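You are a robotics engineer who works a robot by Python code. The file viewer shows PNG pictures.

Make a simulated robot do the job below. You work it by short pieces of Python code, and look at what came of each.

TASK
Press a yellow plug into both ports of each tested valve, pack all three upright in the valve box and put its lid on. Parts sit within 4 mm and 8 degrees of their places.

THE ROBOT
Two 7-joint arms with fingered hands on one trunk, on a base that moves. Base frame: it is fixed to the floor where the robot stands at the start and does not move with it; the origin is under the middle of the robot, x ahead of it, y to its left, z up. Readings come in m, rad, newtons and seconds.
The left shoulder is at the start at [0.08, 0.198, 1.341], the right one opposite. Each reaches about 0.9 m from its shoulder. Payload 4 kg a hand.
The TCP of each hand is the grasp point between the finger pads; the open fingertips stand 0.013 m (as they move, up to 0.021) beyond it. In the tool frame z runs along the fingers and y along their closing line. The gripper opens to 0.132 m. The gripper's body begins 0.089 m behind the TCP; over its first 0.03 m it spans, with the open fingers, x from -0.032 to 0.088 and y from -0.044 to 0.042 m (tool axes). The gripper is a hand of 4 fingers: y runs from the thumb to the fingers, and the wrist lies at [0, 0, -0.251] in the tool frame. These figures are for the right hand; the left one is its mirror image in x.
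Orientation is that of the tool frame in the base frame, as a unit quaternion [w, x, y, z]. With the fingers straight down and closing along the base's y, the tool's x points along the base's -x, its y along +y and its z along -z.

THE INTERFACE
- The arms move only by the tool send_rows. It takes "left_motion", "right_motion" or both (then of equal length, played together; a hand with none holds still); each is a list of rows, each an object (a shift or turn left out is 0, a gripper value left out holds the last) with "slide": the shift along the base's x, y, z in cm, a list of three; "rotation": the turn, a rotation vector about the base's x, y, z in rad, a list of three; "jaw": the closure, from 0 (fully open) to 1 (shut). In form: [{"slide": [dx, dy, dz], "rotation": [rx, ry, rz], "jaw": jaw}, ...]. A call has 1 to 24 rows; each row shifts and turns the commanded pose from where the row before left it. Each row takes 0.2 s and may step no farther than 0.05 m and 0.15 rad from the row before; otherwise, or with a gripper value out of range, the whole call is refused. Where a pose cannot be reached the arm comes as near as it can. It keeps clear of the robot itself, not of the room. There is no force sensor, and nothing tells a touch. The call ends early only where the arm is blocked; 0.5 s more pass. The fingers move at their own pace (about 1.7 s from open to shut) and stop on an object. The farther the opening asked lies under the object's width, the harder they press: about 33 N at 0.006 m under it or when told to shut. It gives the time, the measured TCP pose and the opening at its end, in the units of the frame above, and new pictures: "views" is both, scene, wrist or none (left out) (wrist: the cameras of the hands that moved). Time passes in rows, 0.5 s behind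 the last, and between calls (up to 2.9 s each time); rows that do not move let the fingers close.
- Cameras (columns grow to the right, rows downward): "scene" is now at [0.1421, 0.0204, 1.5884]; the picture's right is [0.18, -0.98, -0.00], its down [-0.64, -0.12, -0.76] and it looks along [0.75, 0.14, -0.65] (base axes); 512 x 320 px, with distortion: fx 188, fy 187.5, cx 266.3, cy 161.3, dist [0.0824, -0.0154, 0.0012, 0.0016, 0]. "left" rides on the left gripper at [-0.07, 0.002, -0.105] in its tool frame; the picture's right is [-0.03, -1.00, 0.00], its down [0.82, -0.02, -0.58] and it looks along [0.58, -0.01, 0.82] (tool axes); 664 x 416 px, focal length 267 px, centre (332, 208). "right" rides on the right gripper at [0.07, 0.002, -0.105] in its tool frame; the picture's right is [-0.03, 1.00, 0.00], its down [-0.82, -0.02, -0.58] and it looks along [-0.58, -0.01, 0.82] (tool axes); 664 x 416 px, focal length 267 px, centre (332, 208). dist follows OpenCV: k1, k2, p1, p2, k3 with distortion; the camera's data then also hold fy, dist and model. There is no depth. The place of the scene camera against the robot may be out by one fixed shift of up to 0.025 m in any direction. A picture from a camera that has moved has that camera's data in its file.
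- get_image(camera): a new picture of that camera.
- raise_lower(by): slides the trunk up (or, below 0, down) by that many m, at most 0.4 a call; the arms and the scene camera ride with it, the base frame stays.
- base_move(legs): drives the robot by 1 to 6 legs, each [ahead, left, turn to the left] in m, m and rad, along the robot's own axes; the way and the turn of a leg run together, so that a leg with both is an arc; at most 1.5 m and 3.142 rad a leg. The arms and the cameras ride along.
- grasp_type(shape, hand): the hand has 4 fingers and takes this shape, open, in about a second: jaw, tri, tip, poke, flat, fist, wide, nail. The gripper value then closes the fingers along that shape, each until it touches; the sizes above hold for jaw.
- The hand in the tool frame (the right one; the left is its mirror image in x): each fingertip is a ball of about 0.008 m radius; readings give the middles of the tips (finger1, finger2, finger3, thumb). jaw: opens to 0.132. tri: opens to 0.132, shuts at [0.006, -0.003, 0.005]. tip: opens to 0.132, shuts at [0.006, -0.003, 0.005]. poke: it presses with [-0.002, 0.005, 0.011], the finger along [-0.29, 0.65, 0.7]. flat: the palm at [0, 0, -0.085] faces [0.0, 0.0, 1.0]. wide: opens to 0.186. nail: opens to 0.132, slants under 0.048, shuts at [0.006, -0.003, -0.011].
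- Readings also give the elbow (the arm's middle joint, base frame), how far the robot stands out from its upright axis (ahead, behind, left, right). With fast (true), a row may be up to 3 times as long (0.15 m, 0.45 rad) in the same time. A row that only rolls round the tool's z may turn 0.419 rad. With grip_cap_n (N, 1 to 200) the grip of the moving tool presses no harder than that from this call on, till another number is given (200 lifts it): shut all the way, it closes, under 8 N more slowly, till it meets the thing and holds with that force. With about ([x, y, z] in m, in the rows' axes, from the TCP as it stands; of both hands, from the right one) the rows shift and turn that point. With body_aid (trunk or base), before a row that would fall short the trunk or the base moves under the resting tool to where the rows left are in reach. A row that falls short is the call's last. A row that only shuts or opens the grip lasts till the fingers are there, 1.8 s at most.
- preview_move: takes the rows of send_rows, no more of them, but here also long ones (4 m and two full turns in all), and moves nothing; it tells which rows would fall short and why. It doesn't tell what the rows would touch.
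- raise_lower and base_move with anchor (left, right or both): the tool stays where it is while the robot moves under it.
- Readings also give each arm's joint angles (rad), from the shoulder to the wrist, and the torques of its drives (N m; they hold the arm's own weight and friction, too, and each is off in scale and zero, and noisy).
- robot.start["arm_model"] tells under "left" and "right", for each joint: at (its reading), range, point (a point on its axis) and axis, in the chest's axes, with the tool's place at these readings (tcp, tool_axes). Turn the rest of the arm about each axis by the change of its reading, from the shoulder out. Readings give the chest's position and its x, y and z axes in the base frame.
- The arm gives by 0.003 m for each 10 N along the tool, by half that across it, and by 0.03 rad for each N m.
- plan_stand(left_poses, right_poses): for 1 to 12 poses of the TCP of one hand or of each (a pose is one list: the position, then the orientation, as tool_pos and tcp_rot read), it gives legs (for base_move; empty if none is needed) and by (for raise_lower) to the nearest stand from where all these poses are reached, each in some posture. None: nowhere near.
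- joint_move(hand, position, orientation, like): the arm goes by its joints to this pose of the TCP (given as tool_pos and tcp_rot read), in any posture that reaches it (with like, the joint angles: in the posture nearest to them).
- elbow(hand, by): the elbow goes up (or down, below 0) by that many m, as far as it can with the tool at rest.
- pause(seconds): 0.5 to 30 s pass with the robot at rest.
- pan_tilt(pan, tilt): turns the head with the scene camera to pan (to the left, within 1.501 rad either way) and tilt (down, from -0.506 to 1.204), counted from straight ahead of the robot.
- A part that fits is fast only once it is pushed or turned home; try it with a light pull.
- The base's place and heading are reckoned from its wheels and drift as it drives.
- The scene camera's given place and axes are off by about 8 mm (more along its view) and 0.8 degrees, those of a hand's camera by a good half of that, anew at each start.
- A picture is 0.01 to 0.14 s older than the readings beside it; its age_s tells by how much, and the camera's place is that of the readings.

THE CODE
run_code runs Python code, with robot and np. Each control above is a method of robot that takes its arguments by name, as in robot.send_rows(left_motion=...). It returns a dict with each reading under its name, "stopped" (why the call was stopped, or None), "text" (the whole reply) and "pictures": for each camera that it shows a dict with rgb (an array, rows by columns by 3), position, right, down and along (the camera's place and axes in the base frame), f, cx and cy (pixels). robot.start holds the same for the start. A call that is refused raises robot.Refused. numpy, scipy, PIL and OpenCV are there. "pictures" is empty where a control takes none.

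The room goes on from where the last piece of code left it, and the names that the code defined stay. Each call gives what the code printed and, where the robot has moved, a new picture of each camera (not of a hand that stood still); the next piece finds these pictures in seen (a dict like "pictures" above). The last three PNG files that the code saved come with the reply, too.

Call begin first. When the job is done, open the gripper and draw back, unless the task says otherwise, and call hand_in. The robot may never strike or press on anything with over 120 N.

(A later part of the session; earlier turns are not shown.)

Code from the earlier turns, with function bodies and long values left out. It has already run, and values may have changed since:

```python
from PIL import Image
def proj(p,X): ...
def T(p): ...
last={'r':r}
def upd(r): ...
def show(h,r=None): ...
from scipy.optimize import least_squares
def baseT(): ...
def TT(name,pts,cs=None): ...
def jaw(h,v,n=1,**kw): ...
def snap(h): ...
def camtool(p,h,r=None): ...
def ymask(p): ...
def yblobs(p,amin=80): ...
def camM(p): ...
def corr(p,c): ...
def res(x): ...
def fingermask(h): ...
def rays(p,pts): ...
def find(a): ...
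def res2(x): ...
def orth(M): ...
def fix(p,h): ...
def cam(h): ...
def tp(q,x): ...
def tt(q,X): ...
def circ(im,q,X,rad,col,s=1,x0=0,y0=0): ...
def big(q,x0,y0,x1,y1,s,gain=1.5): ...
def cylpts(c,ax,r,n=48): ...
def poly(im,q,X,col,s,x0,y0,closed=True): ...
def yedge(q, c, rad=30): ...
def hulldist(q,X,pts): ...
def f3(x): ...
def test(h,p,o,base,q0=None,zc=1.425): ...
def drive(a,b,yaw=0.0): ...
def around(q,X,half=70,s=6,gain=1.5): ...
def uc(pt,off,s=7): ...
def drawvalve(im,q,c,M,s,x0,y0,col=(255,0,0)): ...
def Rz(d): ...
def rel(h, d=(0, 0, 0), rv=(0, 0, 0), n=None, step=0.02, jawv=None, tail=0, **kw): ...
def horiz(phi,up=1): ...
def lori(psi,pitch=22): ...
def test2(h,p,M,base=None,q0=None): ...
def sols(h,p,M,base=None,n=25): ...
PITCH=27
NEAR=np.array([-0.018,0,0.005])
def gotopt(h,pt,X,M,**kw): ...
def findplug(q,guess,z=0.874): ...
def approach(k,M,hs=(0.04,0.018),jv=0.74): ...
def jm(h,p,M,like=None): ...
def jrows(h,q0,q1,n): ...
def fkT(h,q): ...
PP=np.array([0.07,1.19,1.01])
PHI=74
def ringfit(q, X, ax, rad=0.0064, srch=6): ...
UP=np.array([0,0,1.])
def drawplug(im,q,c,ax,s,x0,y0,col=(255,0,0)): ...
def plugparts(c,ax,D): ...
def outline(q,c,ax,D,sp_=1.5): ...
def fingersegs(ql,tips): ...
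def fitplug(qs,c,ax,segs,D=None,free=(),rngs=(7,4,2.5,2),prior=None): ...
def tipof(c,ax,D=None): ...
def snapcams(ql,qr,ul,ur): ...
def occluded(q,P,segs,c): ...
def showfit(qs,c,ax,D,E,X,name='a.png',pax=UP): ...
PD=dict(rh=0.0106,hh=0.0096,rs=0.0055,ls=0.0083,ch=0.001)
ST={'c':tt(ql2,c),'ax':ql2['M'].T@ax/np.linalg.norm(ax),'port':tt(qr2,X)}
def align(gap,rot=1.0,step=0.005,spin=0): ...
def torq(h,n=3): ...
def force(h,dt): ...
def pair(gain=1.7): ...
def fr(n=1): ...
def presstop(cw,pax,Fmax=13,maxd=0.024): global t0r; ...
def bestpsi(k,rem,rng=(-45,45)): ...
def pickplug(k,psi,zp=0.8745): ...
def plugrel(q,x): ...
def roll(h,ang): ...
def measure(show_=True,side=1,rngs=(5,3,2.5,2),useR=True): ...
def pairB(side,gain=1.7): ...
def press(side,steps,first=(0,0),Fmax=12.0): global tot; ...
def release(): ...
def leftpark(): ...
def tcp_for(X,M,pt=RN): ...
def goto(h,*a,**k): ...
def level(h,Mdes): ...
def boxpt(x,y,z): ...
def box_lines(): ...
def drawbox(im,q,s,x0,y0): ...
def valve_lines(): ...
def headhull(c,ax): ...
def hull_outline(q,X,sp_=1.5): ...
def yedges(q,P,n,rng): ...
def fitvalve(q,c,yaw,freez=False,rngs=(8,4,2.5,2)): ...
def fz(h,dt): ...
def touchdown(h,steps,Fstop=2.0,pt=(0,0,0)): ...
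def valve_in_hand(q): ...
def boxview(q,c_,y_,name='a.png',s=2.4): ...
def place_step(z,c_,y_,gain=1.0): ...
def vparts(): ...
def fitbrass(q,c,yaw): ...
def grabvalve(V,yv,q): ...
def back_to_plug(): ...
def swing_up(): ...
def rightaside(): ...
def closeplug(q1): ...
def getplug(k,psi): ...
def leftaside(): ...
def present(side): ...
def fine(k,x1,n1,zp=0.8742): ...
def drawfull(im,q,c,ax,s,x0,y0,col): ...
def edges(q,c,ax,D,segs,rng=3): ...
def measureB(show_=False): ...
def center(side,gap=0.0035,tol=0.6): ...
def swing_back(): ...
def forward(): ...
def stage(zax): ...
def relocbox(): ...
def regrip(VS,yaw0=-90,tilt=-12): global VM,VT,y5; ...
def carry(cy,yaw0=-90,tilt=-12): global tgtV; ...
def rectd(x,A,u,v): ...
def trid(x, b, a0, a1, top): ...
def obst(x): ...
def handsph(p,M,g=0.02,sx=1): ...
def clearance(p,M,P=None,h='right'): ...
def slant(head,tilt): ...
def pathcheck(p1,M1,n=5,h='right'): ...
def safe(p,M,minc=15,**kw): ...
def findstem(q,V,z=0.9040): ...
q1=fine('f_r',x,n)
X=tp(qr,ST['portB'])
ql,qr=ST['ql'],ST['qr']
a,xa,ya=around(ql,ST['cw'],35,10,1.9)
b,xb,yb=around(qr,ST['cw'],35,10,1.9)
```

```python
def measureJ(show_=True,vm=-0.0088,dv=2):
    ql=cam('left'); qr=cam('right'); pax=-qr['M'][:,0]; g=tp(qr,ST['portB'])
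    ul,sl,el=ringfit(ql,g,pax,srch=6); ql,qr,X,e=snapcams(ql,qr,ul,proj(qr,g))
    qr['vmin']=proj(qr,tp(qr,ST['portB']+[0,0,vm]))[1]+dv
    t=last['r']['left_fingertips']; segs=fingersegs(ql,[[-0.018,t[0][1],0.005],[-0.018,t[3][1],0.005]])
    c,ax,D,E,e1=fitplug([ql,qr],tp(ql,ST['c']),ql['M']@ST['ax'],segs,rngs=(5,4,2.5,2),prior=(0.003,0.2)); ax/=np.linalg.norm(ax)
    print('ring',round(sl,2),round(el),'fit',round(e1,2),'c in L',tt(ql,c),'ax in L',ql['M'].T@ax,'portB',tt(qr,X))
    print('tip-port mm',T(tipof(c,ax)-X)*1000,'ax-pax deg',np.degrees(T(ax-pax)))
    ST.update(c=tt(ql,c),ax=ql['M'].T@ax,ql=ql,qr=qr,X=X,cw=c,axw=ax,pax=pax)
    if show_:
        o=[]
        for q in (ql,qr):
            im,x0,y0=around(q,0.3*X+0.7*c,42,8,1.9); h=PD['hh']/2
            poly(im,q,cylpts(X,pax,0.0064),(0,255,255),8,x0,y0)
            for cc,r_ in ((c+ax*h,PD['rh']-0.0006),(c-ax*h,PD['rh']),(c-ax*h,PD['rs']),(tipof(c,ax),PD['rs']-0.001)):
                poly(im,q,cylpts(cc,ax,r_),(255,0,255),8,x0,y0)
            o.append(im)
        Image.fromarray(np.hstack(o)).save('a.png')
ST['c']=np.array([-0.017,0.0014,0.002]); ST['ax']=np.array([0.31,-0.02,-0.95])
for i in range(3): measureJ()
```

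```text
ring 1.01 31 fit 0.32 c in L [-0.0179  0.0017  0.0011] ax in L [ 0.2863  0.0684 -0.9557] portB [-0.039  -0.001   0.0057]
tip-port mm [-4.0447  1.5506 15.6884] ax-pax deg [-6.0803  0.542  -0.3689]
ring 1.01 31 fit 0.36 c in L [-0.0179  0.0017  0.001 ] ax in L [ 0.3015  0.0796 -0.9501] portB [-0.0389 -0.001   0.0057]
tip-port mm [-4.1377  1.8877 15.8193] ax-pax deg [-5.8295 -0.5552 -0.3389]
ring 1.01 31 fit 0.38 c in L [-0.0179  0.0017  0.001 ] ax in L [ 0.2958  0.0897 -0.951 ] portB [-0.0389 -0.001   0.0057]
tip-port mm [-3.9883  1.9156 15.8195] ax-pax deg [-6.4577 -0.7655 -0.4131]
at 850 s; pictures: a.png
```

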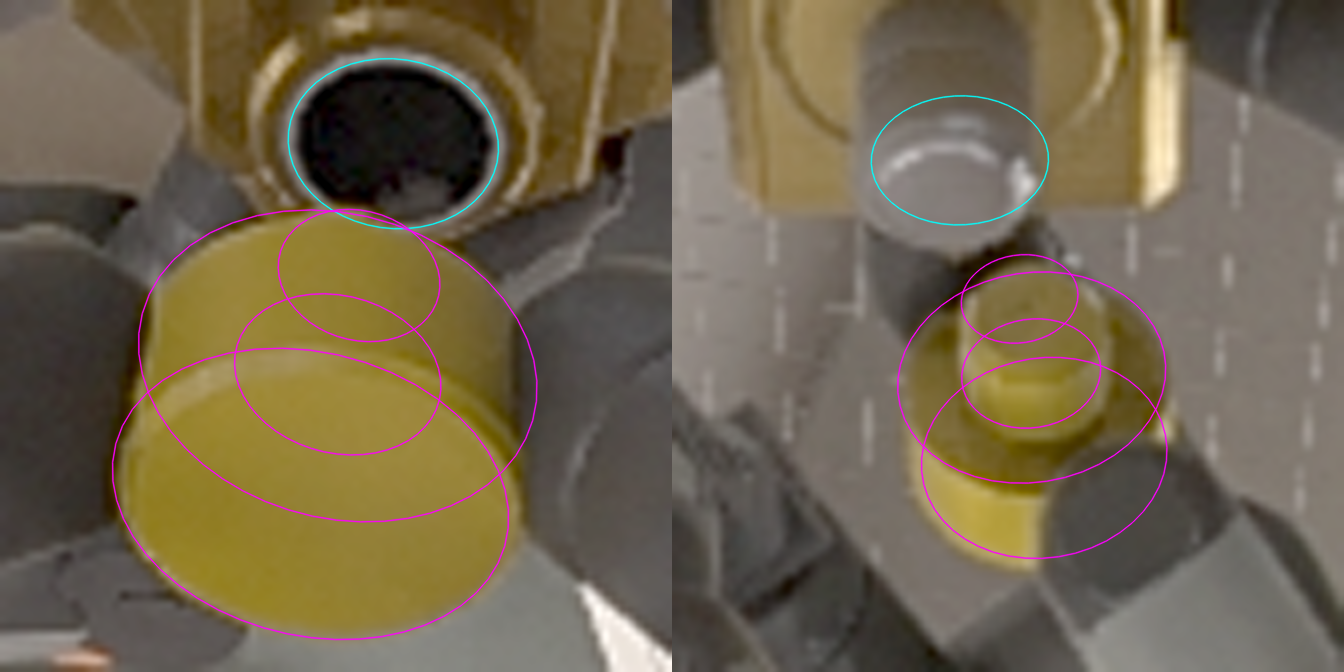

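```python
ql,qr=ST['ql'],ST['qr']; h=PD['hh']/2
LZ=lambda P:(np.array(P,float)+0.5)/10-0.5+[273,124]
RZ=lambda P:(np.array(P,float)-[700,0]+0.5)/10-0.5+[306,254]
obs=[(0,h,0.0100,LZ([(114,410),(596,440),(340,277),(380,603),(230,570),(520,565),(200,310),(500,320)])),
(0,h-0.0006,0.0106,LZ([(340,243),(200,275),(150,320),(480,270),(560,335),(100,410),(603,440)])),
(0,-h,0.0106,LZ([(160,150),(220,103),(300,82),(470,100),(540,135),(585,180)])),
(0,-h-0.0073,0.0055,LZ([(375,68),(340,73),(410,80)])),
(1,-h,0.0106,RZ([(895,330),(905,285),(935,245),(1170,225),(1205,270),(1220,330),(915,400),(960,445),(1030,468)])),
(1,h-0.0006,0.0106,RZ([(905,460),(945,520),(1000,555),(1050,565)])),
(1,-h-0.0073,0.0055,RZ([(1052,328),(960,265),(1148,270),(1052,180)])),
(1,-h,0.0055,RZ([(1052,402),(975,365),(1130,370)]))]
def res(x,free=True):
    ax=ST['pax']+np.array([x[6],x[7],0])*50; ax/=np.linalg.norm(ax); o=[]
    for i,s_,r_,P in obs:
        c=ST['cw']+x[:3]+(x[3:6] if i else 0)
        o.append(hulldist((ql,qr)[i],cylpts(c+ax*s_,ax,r_),P))
    return np.concatenate(o+[x[3:6]*(100 if free else 1e4)])
for fr_ in (True,False):
    s=least_squares(res,np.zeros(8),args=(fr_,),x_scale=0.001,loss='soft_l1',f_scale=0.4); x=s.x
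    ax=ST['pax']+np.array([x[6],x[7],0])*50; ax/=np.linalg.norm(ax); c=ST['cw']+x[:3]
    print('rms',s.fun.std(),'c in L',tt(ql,c),'ax in L',ql['M'].T@ax,'R offset',T(x[3:6])*1000,'ax-pax',np.degrees(T(ax-ST['pax'])),'tip-port',T(tipof(c,ax)-ST['X'])*1000)
    if fr_: axL=ql['M'].T@ax; cL=tt(ql,c)
print(last['r']['left_fingertips'])
```

```text
rms 0.5551895848628626 c in L [-0.0168  0.0015  0.0029] ax in L [ 0.3511  0.0022 -0.9364] R offset [-1.6366  1.1316  2.5196] ax-pax [-0.6763  0.7574 -0.0151] tip-port [-3.901   0.5237 14.3333]
rms 0.648145688110691 c in L [-0.0178  0.0017  0.0007] ax in L [ 0.3554 -0.0534 -0.9332] R offset [-0.0078 -0.0087  0.009 ] ax-pax [ 1.6885  2.9108 -0.0931] tip-port [-5.8375  1.0437 16.0966]
[[-0.0188, 0.016, 0.0042], [0.018, 0.0034, 0.0052], [0.0185, -0.0064, 0.004], [-0.0182, -0.0142, 0.0041]]
at 850 s; pictures: none, as the robot has not moved
```

```python
AXL=axL.copy()
_measureB_old=measureB
def measureB(show_=False):
    ql=cam('left'); qr=cam('right'); pax=-qr['M'][:,0]; g=tp(qr,ST['portB'])
    ul,sl,el=ringfit(ql,g,pax,srch=6); ql,qr,X,e=snapcams(ql,qr,ul,proj(qr,g))
    qr['vmin']=proj(qr,tp(qr,ST['portB']+[0,0,-0.0088]))[1]+2
    t=last['r']['left_fingertips']; segs=fingersegs(ql,[[-0.018,t[0][1],0.005],[-0.018,t[3][1],0.005]])
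    c,ax,D,E,e1=fitplug([ql],tp(ql,cL),ql['M']@AXL,segs,rngs=(4,2.5,2),prior=(0.001,0.002)); ax/=np.linalg.norm(ax)
    d=c-ql['position']; d/=np.linalg.norm(d); x=np.zeros(2); gp=np.cross(d,c-qr['position']); gp/=np.linalg.norm(gp)
    for rng in (5,3,2.5):
        Er=edges(qr,c+d*x[0]+gp*x[1],ax,PD,segs,rng)
        f=lambda x:np.concatenate([hulldist(qr,P,e_) for P,e_ in zip(plugparts(c+d*x[0]+gp*x[1],ax,PD),Er) if len(e_)]+[x*100])
        s=least_squares(f,x,loss='soft_l1',f_scale=0.4,x_scale=0.001); x=s.x
    c=c+d*x[0]
    print('ring',round(sl,2),round(el),'fit',round(e1,2),round(np.median(np.abs(s.fun)),2),len(s.fun),'depth,gap mm',x*1000,'c in L',tt(ql,c),'portB',tt(qr,X))
    print('tip-port mm',T(tipof(c,ax)-X)*1000,'ax-pax deg',np.degrees(T(ax-pax)))
    ST.update(c=tt(ql,c),ax=ql['M'].T@ax,ql=ql,qr=qr,X=X,cw=c,axw=ax,pax=pax)
    if show_:
        o=[]
        for q,off in ((ql,-d*x[0]),(qr,gp*x[1])):
            im,x0,y0=around(q,0.3*X+0.7*c,42,8,1.9); h=PD['hh']/2
            poly(im,q,cylpts(X,pax,0.0064),(0,255,255),8,x0,y0)
            for cc,r_ in ((c+ax*h,PD['rh']-0.0006),(c-ax*h,PD['rh']),(c-ax*h,PD['rs']),(tipof(c,ax),PD['rs']-0.001)):
                poly(im,q,cylpts(cc+off,ax,r_),(255,0,255),8,x0,y0)
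            o.append(im)
        Image.fromarray(np.hstack(o)).save('a.png')
measureB()
align(0.012,rot=0.7); measureB(True)
```

```text
ring 1.01 31 fit 0.09 0.36 43 depth,gap mm [-2.6982  0.3994] c in L [-0.018   0.0015  0.0003] portB [-0.039  -0.001   0.0057]
tip-port mm [-5.4545  1.8793 16.3427] ax-pax deg [-0.7291  0.8094 -0.0169]
ring 1.01 32 fit 0.16 0.23 43 depth,gap mm [-1.8804  0.3247] c in L [-0.0177  0.0016  0.0009] portB [-0.0393 -0.001   0.0061]
tip-port mm [-0.4485  0.1437 11.9249] ax-pax deg [-0.1233  0.4009 -0.0031]
at 851 s; pictures: scene, left, a.png
```

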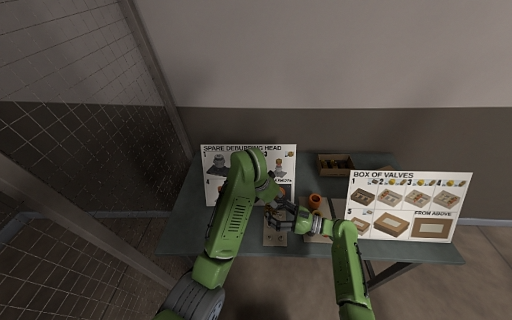

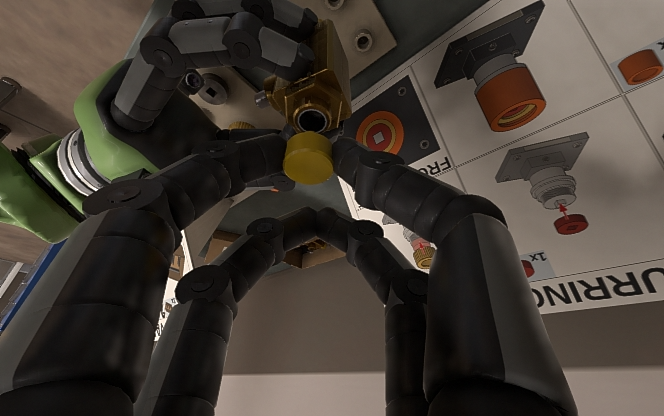

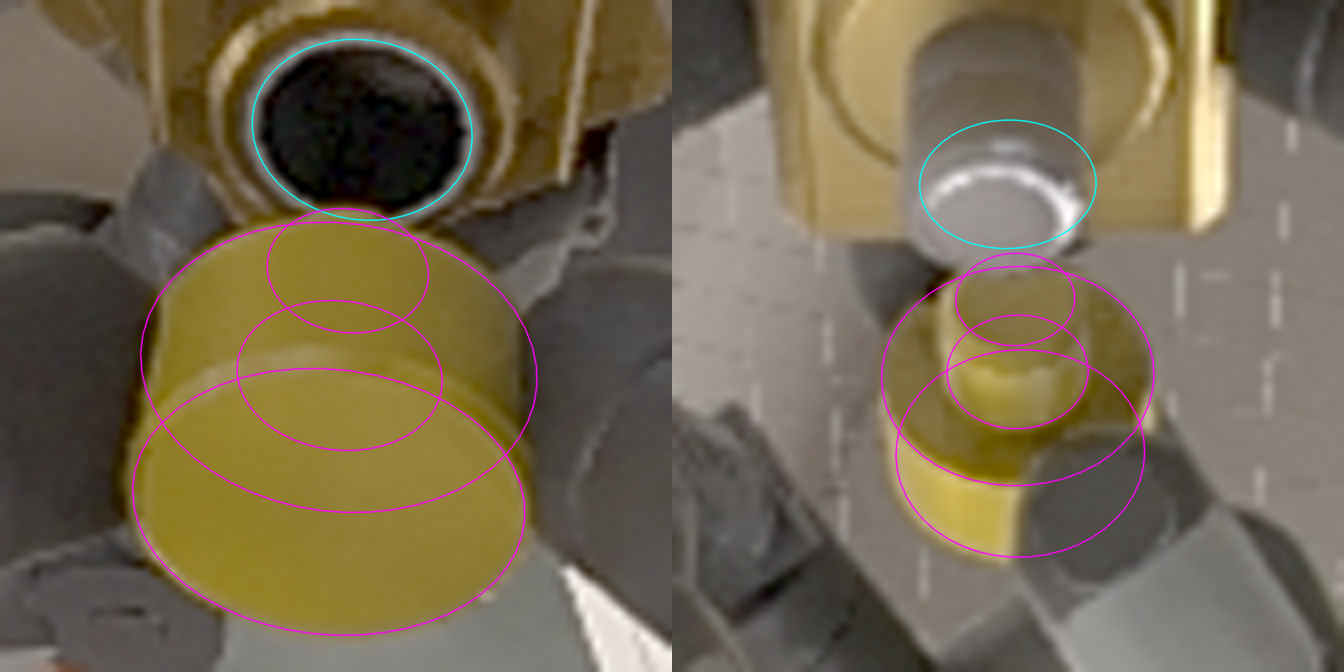

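```python
align(0.007,rot=0); measureB()
align(0.004,rot=0); measureB()
d=center(-1); print(d*1000)
t0r=torq('right'); tot=0
press(-1,[d[2]+0.001,.003,.003,.003],first=-0.5*d[:2])
```

```text
ring 1.01 26 fit 0.16 0.15 33 depth,gap mm [-1.7681  0.3732] c in L [-0.0176  0.0016  0.0012] portB [-0.0403 -0.0011  0.0071]
tip-port mm [ 0.9563 -0.4542  7.2879] ax-pax deg [-0.1742  0.3975 -0.0035]
ring 0.99 18 fit 0.16 0.2 29 depth,gap mm [-1.2863 -0.0272] c in L [-0.0175  0.0016  0.0014] portB [-0.0396 -0.0011  0.0063]
tip-port mm [-0.6198  0.0648  3.9312] ax-pax deg [-0.2453  0.3772 -0.0041]
ring 1.01 18 fit 0.17 0.14 26 depth,gap mm [ 0.8611 -0.4627] c in L [-0.017   0.001   0.0033] portB [-0.0375 -0.001   0.0043]
tip-port mm [1.2223 1.3968 3.4231] ax-pax deg [-0.2052  0.3845 -0.0038]
ring 0.99 18 fit 0.17 0.15 29 depth,gap mm [-2.5819  0.1731] c in L [-0.0185  0.0008  0.0003] portB [-0.0399 -0.0011  0.0067]
tip-port mm [-0.5761 -0.0168  3.6705] ax-pax deg [-0.2092  0.3437 -0.0035]
[-0.5761 -0.0168  3.6705]
0.0047 F [ 0.1 -1.2 -0.3] plug centre over port mm 13.2
0.0077 F [-1.8 -0.2 -2.5] plug centre over port mm 11.8
0.0107 F [-1.1 -0.1 -5.3] plug centre over port mm 11.1
0.0137 F [-1.9 -1.2 -7.7] plug centre over port mm 8.8
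at 864 s; pictures: scene, left, a.png
```

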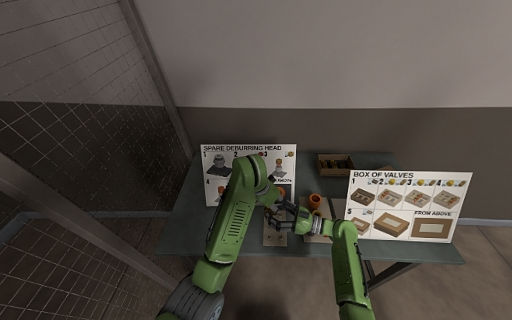

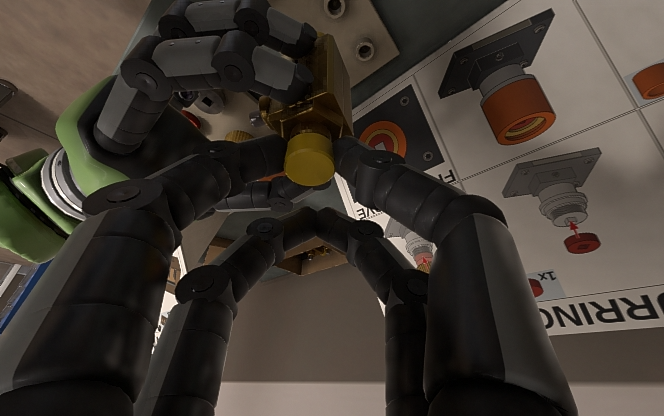

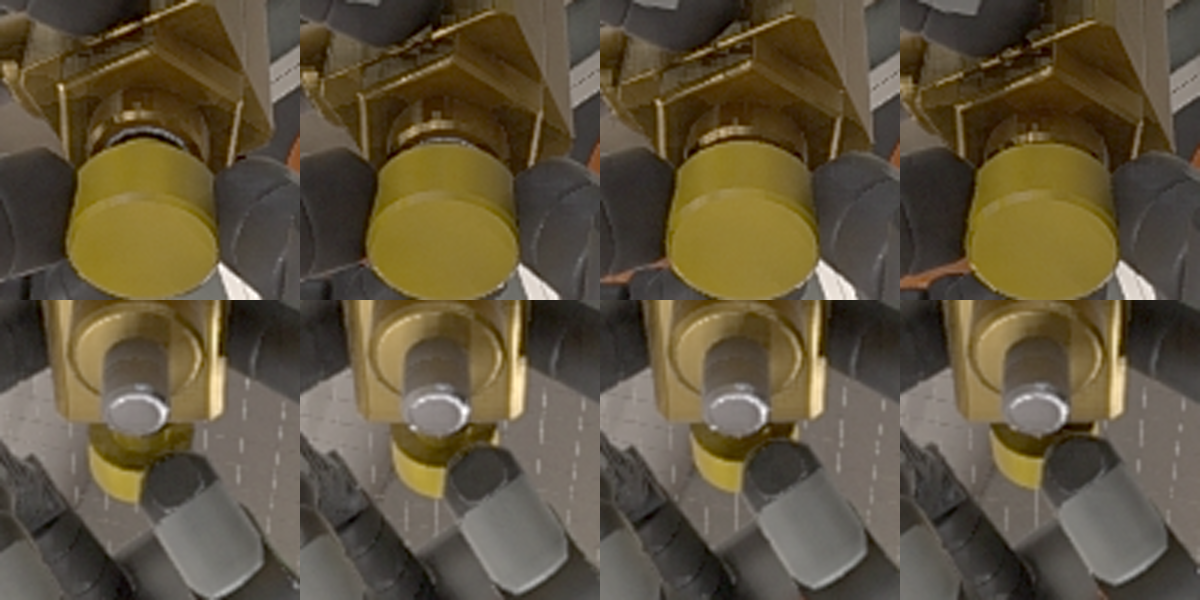

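```python
press(-1,[.002,.003,.003,.002,.002],first=(0.0005,0.0003))
```

```text
0.0157 F [-0.2  0.2 -6.6] plug centre over port mm 7.9
0.0187 F [-0.8  0.5 -9.2] plug centre over port mm 4.3
0.0217 F [  0.4  -0.9 -13.7] plug centre over port mm 1.2
at 871 s; pictures: scene, right, left, a.png
```

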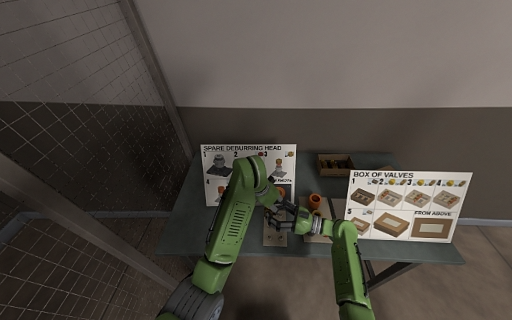

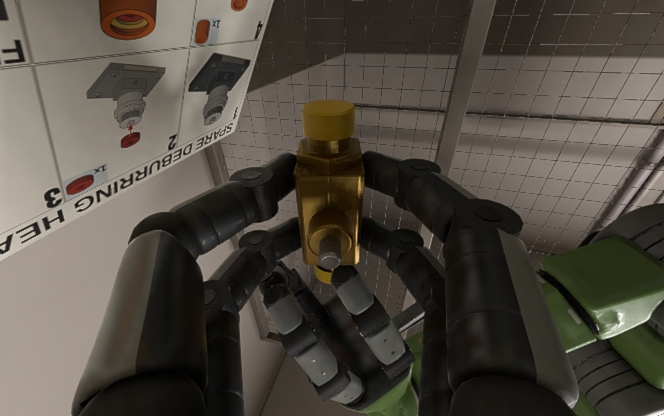

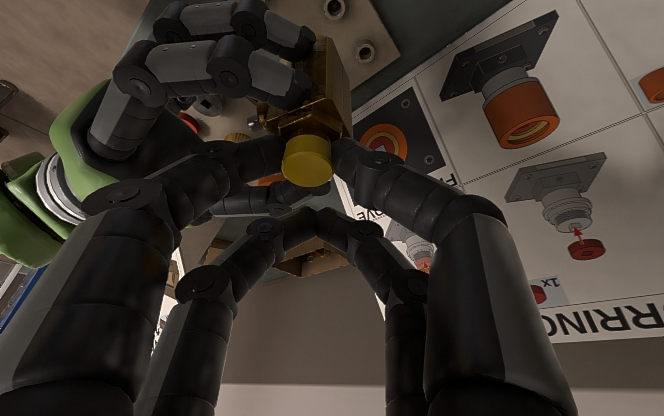

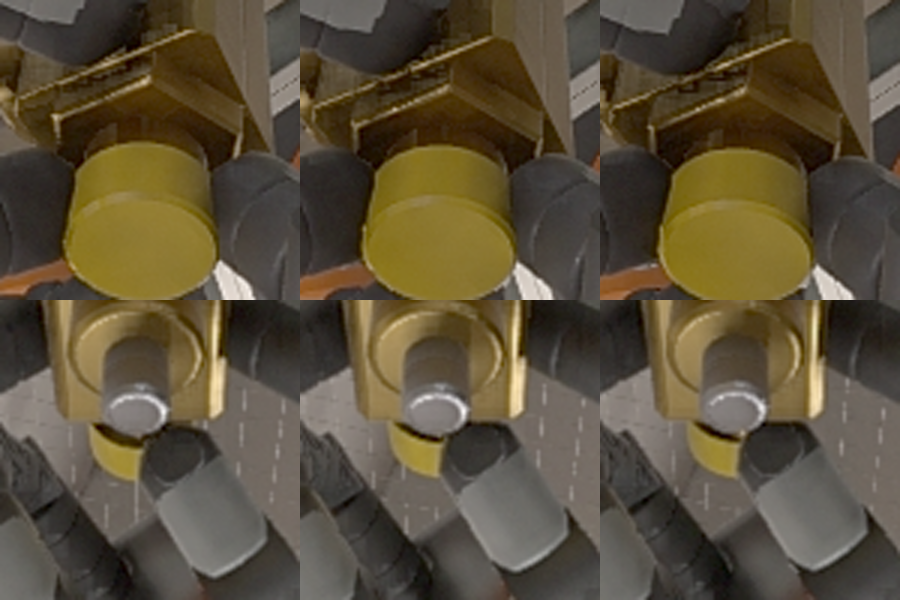

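```python
release()
qr=cam('right'); X=tp(qr,ST['portB'])
gotopt('left',NEAR,T(X)+[-0.012,0.03,0.045],lori(-42,36),step=0.012,jaw=0.5)
ql=cam('left')
im2,x0,y0=around(ql,X,60,6,1.9)
Image.fromarray(np.hstack([im2,big(qr,270,200,390,320,6,1.8)])).save('a.png')
```

```text
eased 0.009065243341438097 [-1.4 -1.4 -1.3]
left T [0.0699 1.2171 1.131 ] z-axis [ 0.4368 -0.3947 -0.8084] y-axis [-0.6677 -0.7444  0.0027] open 0.0648 q [-0.311, -0.215, 0.723, 1.897, 2.566, 2.279, 0.457] stopped None
at 878 s; pictures: scene, right, left, a.png
```

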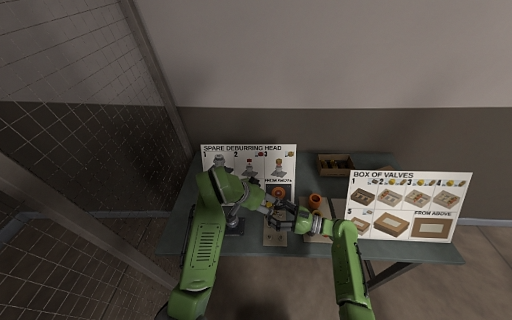

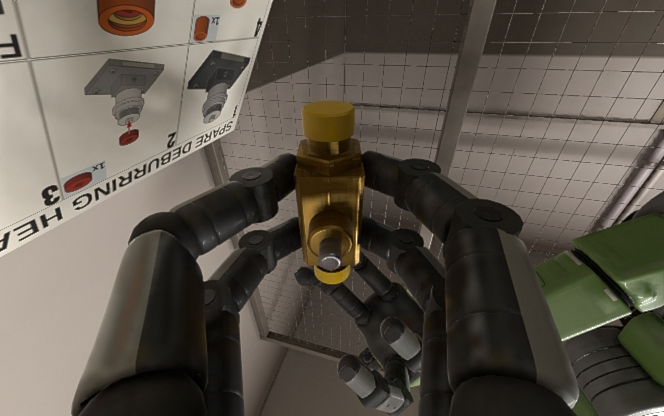

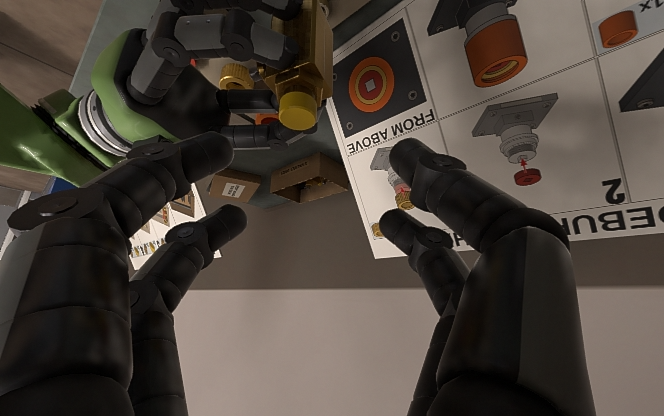

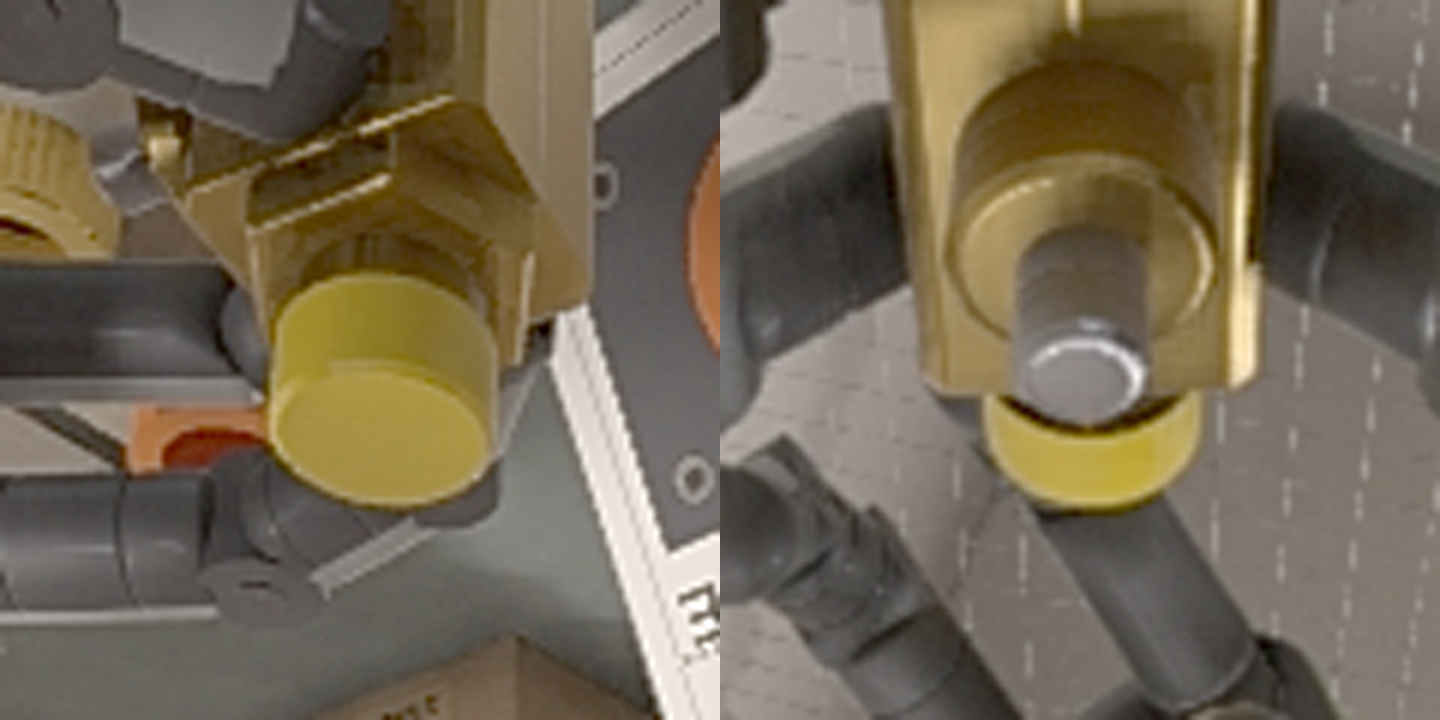

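```python
def edgeB(q,u=331):
    rgb=q['rgb'].astype(float); col=(rgb[268:296,u-3:u+4,:2].mean(2)-rgb[268:296,u-3:u+4,2]).mean(1)
    m=col.max(); i=np.where(col>m/2)[0][-1]; return 268+i+(col[i]-m/2)/(col[i]-col[i+1])
def edgeA(q,u=328):
    rgb=q['rgb'].astype(float); col=(rgb[90:125,u-3:u+4,:2].mean(2)-rgb[90:125,u-3:u+4,2]).mean(1)
    m=np.median(col[14:22]); i=np.where(col>m/2)[0][0]; return 90+i-(col[i]-m/2)/(col[i]-col[i-1])
qr=cam('right'); print('before',edgeA(qr),edgeB(qr))
P=headhull(tp(qr,ST['portB']+[-0.0048,0,0]),-qr['M'][:,0]); print('model B',max(proj(qr,p)[1] for p in P))
P=headhull(tp(qr,ST['port']+[0.0048,0,0]),qr['M'][:,0]); print('model A',min(proj(qr,p)[1] for p in P))
X=tp(qr,ST['portB'])
gotopt('left',NEAR,T(X)+[0,0,0.0096+0.008+0.012],lori(-42,22),step=0.012,jaw=1.0); jaw('left',1.0,4)
ql=cam('left'); qr=cam('right'); print(last['r']['left_fingertips'])
c,ax,D,E,e=fitplug([ql],tp(qr,ST['portB']+[-0.0048,0,0]),-qr['M'][:,0],[],rngs=(5,3,2),prior=(0.001,0.002))
print(T(c-tp(ql,NEAR))*1000,e)
im,x0,y0=around(ql,c,60,6,1.9); Image.fromarray(np.hstack([im,big(qr,270,220,390,340,6,1.8)])).save('a.png')
```

```text
before 99.88916256157636 283.8920792079208
model B 283.514037455281
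model A 101.20638499626793
left T [0.0865 1.1885 1.1092] z-axis [ 0.2809 -0.2457 -0.9278] y-axis [-0.6679 -0.7443 -0.0051] open 0.0076 q [-0.431, -0.058, 0.834, 1.534, 2.257, 2.517, 0.333] stopped None
[[-0.0179, 0.007, 0.0052], [0.0177, 0.0036, 0.0047], [0.0192, -0.0061, 0.0051], [-0.0196, -0.0032, 0.0038]]
[ -0.1358  -0.0543 -25.3909] 0.18446503525464664
at 881 s; pictures: scene, left, a.png
```

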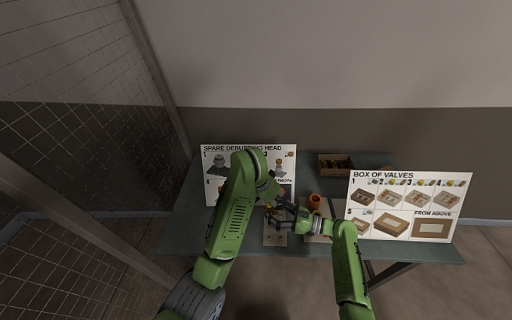

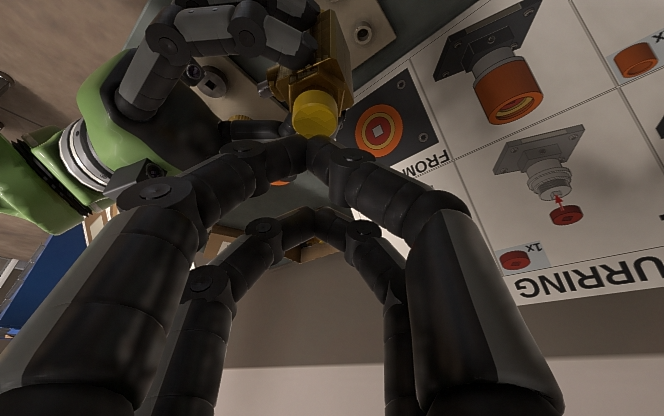

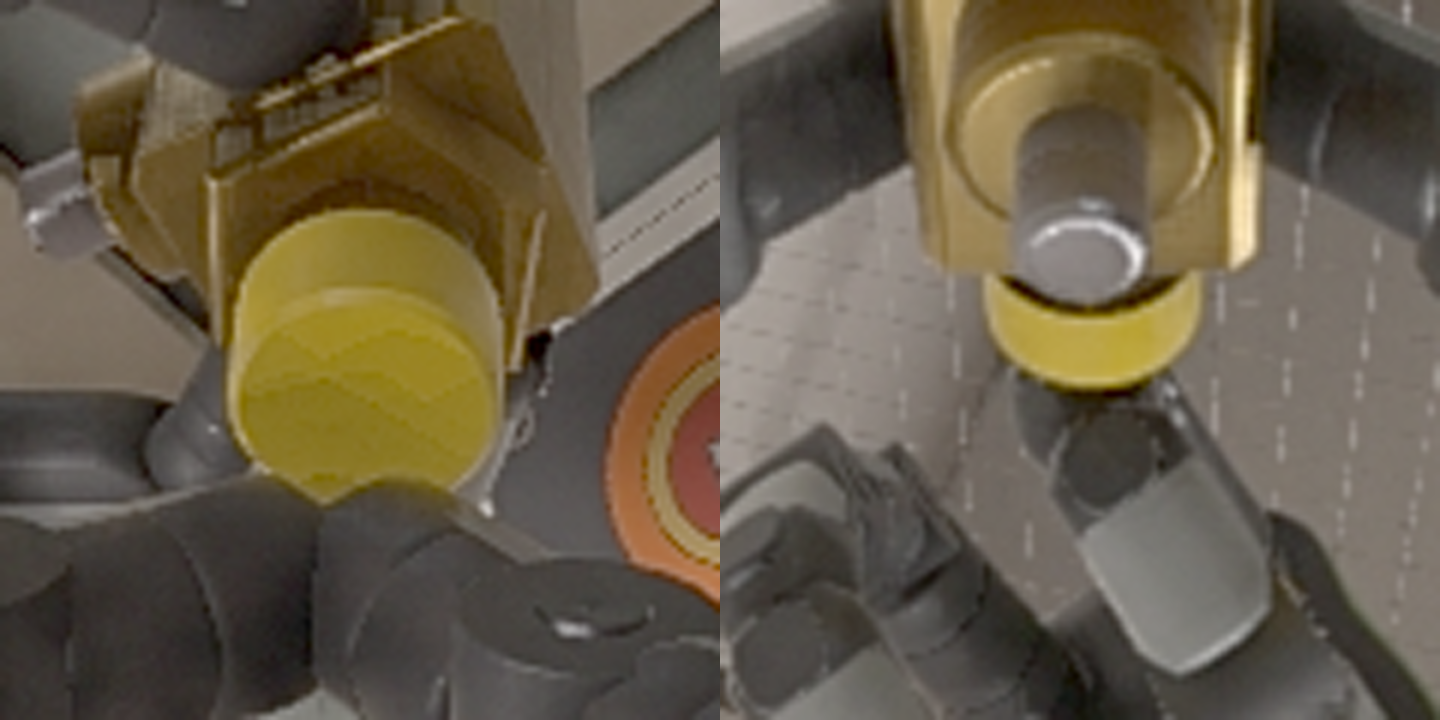

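```python
t0r=torq('right'); tot=0
sh=T(-0.0015*ql['M'][:,1]); rel('left',sh+[0,0,-0.008],step=0.004,tail=1)
for d_ in [0.003,0.003,0.003,0.003,0.003,0.003,0.002,0.002]:
    rel('left',[0,0,-d_],step=0.0015,tail=1); tot+=d_; F=fr(2); qr=cam('right'); print(round(tot,4),F.round(1),round(edgeA(qr),2))
    if -F[2]>13 or np.linalg.norm(F[:2])>4.5: break
im1=big(qr,270,220,390,340,6,1.8)
rel('left',[0,0,0.03],step=0.005,tail=1); qr=cam('right'); print('after',edgeA(qr),edgeB(qr))
Image.fromarray(np.hstack([im1,big(qr,270,220,390,340,6,1.8)])).save('a.png')
```

```text
0.003 [-0.3 -0.5 -1.8] 99.65
0.006 [ 0.3  0.  -4.9] 99.45
0.009 [-0.3 -0.1 -9. ] 99.1
0.012 [  0.3  -1.3 -13.7] 98.68
after 99.51686507936508 283.56174089068827
at 892 s; pictures: scene, left, a.png
```

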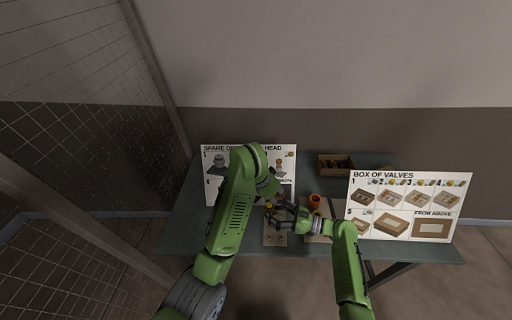

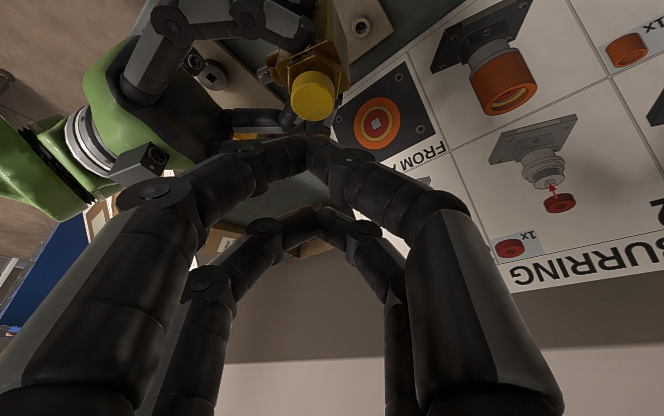

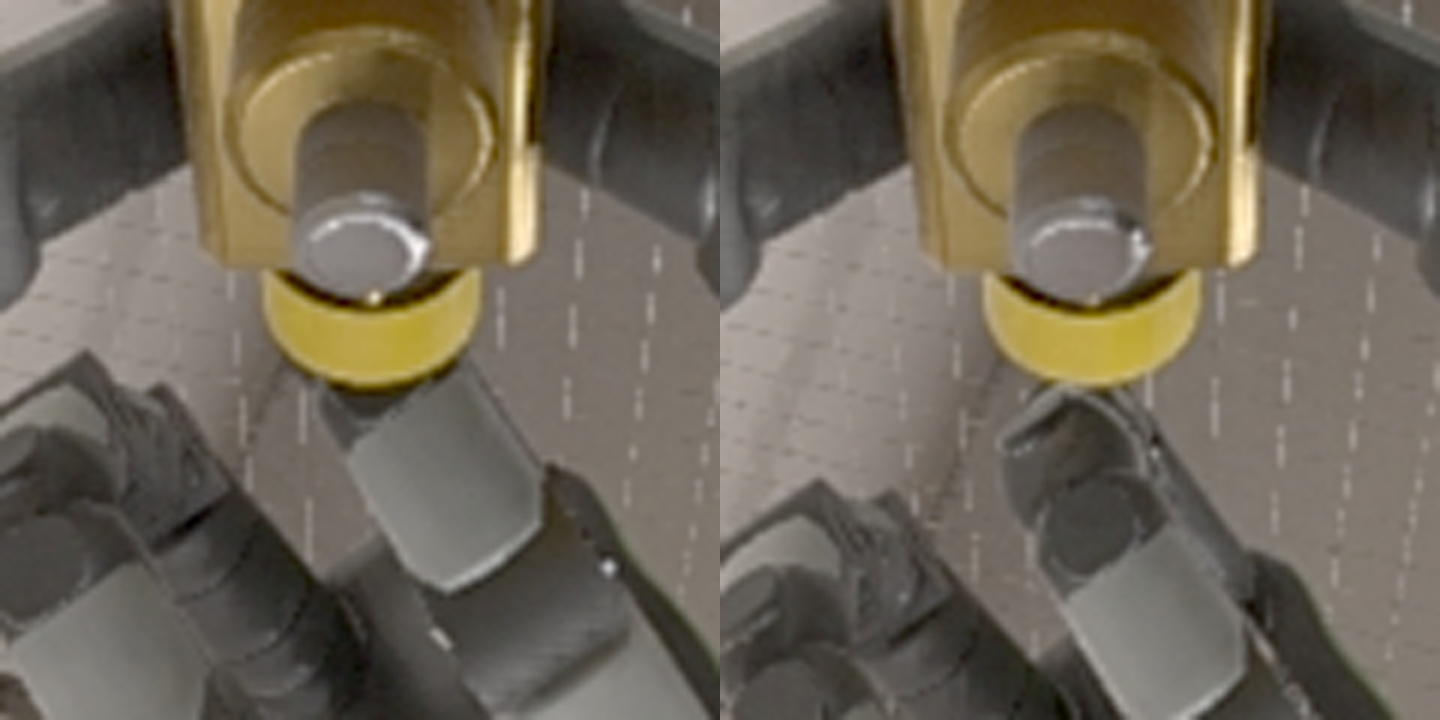

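```python
rel('left',[0,.03,.02]); goto('left',[0.06,1.33,1.12],lori(-35,PITCH),quiet=True)
upd(robot.send_rows(right_motion=roll('right',np.pi)))
goto('right',PP,horiz(PHI,1))
qr=cam('right'); X=tp(qr,ST['port']); print('before',edgeA(qr),edgeB(qr))
gotopt('left',NEAR,T(X)+[0,0,0.06],lori(-42,22),step=0.025,quiet=True)
gotopt('left',NEAR,T(X)+[0,0,0.0096+0.008+0.012],lori(-42,22),step=0.012)
ql=cam('left'); qr=cam('right')
c,ax,D,E,e=fitplug([ql],tp(qr,ST['port']+[0.0048,0,0]),qr['M'][:,0],[],rngs=(5,3,2),prior=(0.001,0.002))
dd=T(c-tp(ql,NEAR+np.array([0,0.0015,0]))); print(dd*1000,e)
im,x0,y0=around(ql,c,60,6,1.9); Image.fromarray(np.hstack([im,big(qr,270,20,390,140,6,1.8)])).save('a.png')
```

```text
right T [0.0682 1.1895 1.011 ] z-axis [ 0.2775  0.9607 -0.0003] y-axis [ 0.9607 -0.2775  0.0028] open 0.0258 q [0.201, -0.23, 0.567, 0.993, 2.154, -1.801, 0.316] stopped None
before 99.89493865030674 283.5303738317757
left T [0.08   1.1845 1.0871] z-axis [ 0.2781 -0.2499 -0.9275] y-axis [-0.6666 -0.7454  0.0009] open 0.0 q [-0.442, -0.079, 0.754, 1.588, 2.33, 2.421, 0.412] stopped None
[  1.3751  -1.4189 -24.4546] 0.18627705051451326
at 904 s; pictures: scene, right, left, a.png
```

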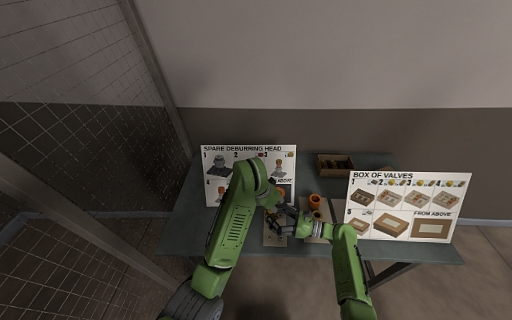

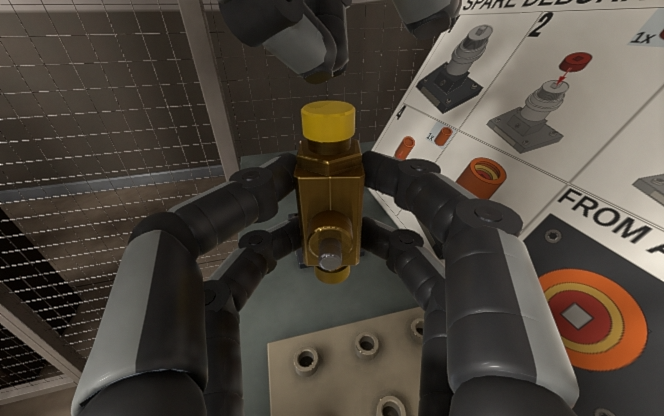

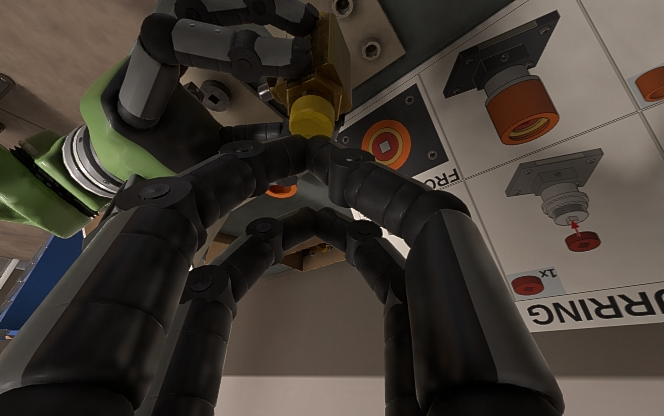

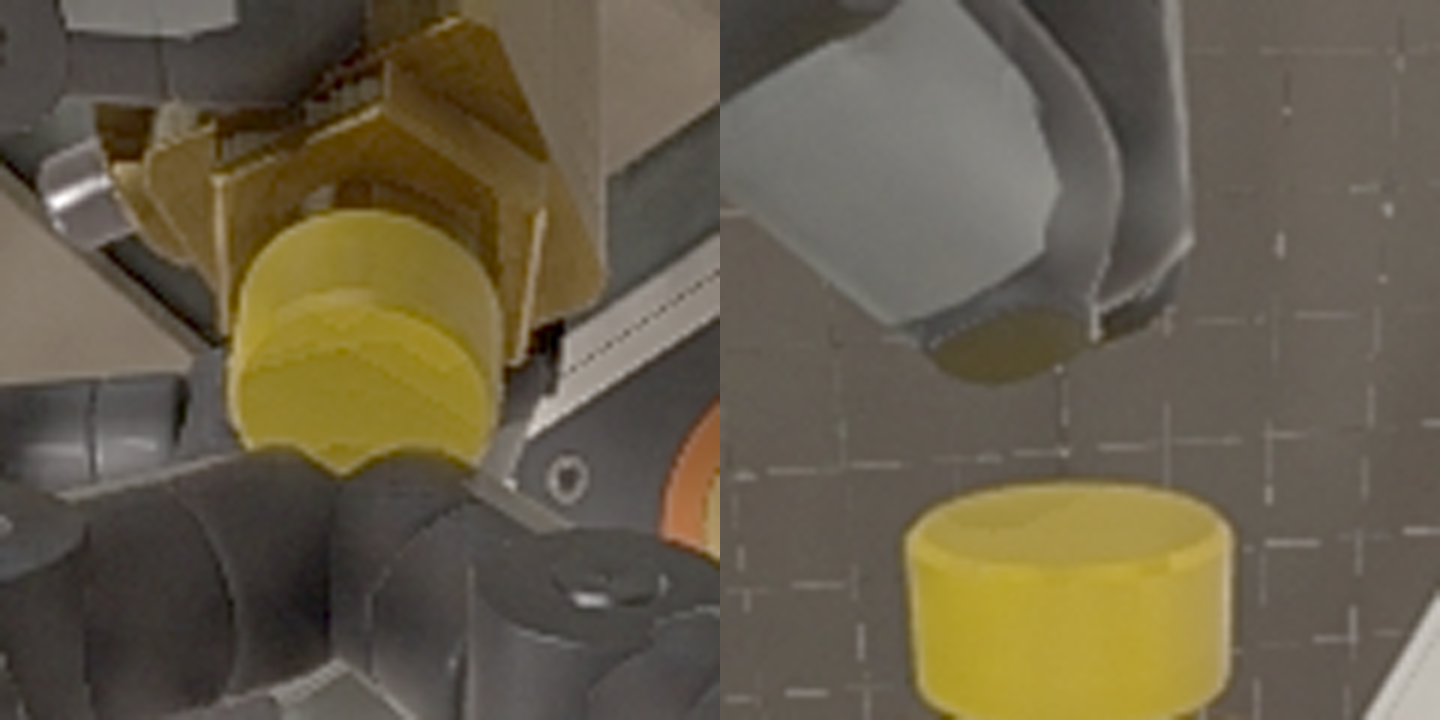

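```python
t0r=torq('right'); tot=0
rel('left',np.r_[dd[:2],-0.007],step=0.004,tail=1)
for d_ in [0.003,0.003,0.003,0.003,0.003,0.002,0.002,0.002]:
    rel('left',[0,0,-d_],step=0.0015,tail=1); tot+=d_; F=fr(2); qr=cam('right'); print(round(tot,4),F.round(1),round(edgeB(qr),2))
    if -F[2]>12.5 or np.linalg.norm(F[:2])>4.5: break
im1=big(qr,270,60,390,180,6,1.8)
rel('left',[0,0,0.03],step=0.005,tail=1); qr=cam('right'); print('after',edgeA(qr),edgeB(qr))
Image.fromarray(np.hstack([im1,big(qr,270,60,390,180,6,1.8)])).save('a.png')
```

```text
0.003 [-0.4 -0.  -2.9] 283.5
0.006 [ 0.4  0.3 -6.8] 283.72
0.009 [ -0.7  -0.8 -11.2] 283.74
0.012 [  0.3  -0.7 -15.1] 284.03
after 99.41496163682865 283.3530701754386
at 916 s; pictures: scene, right, left, a.png
```

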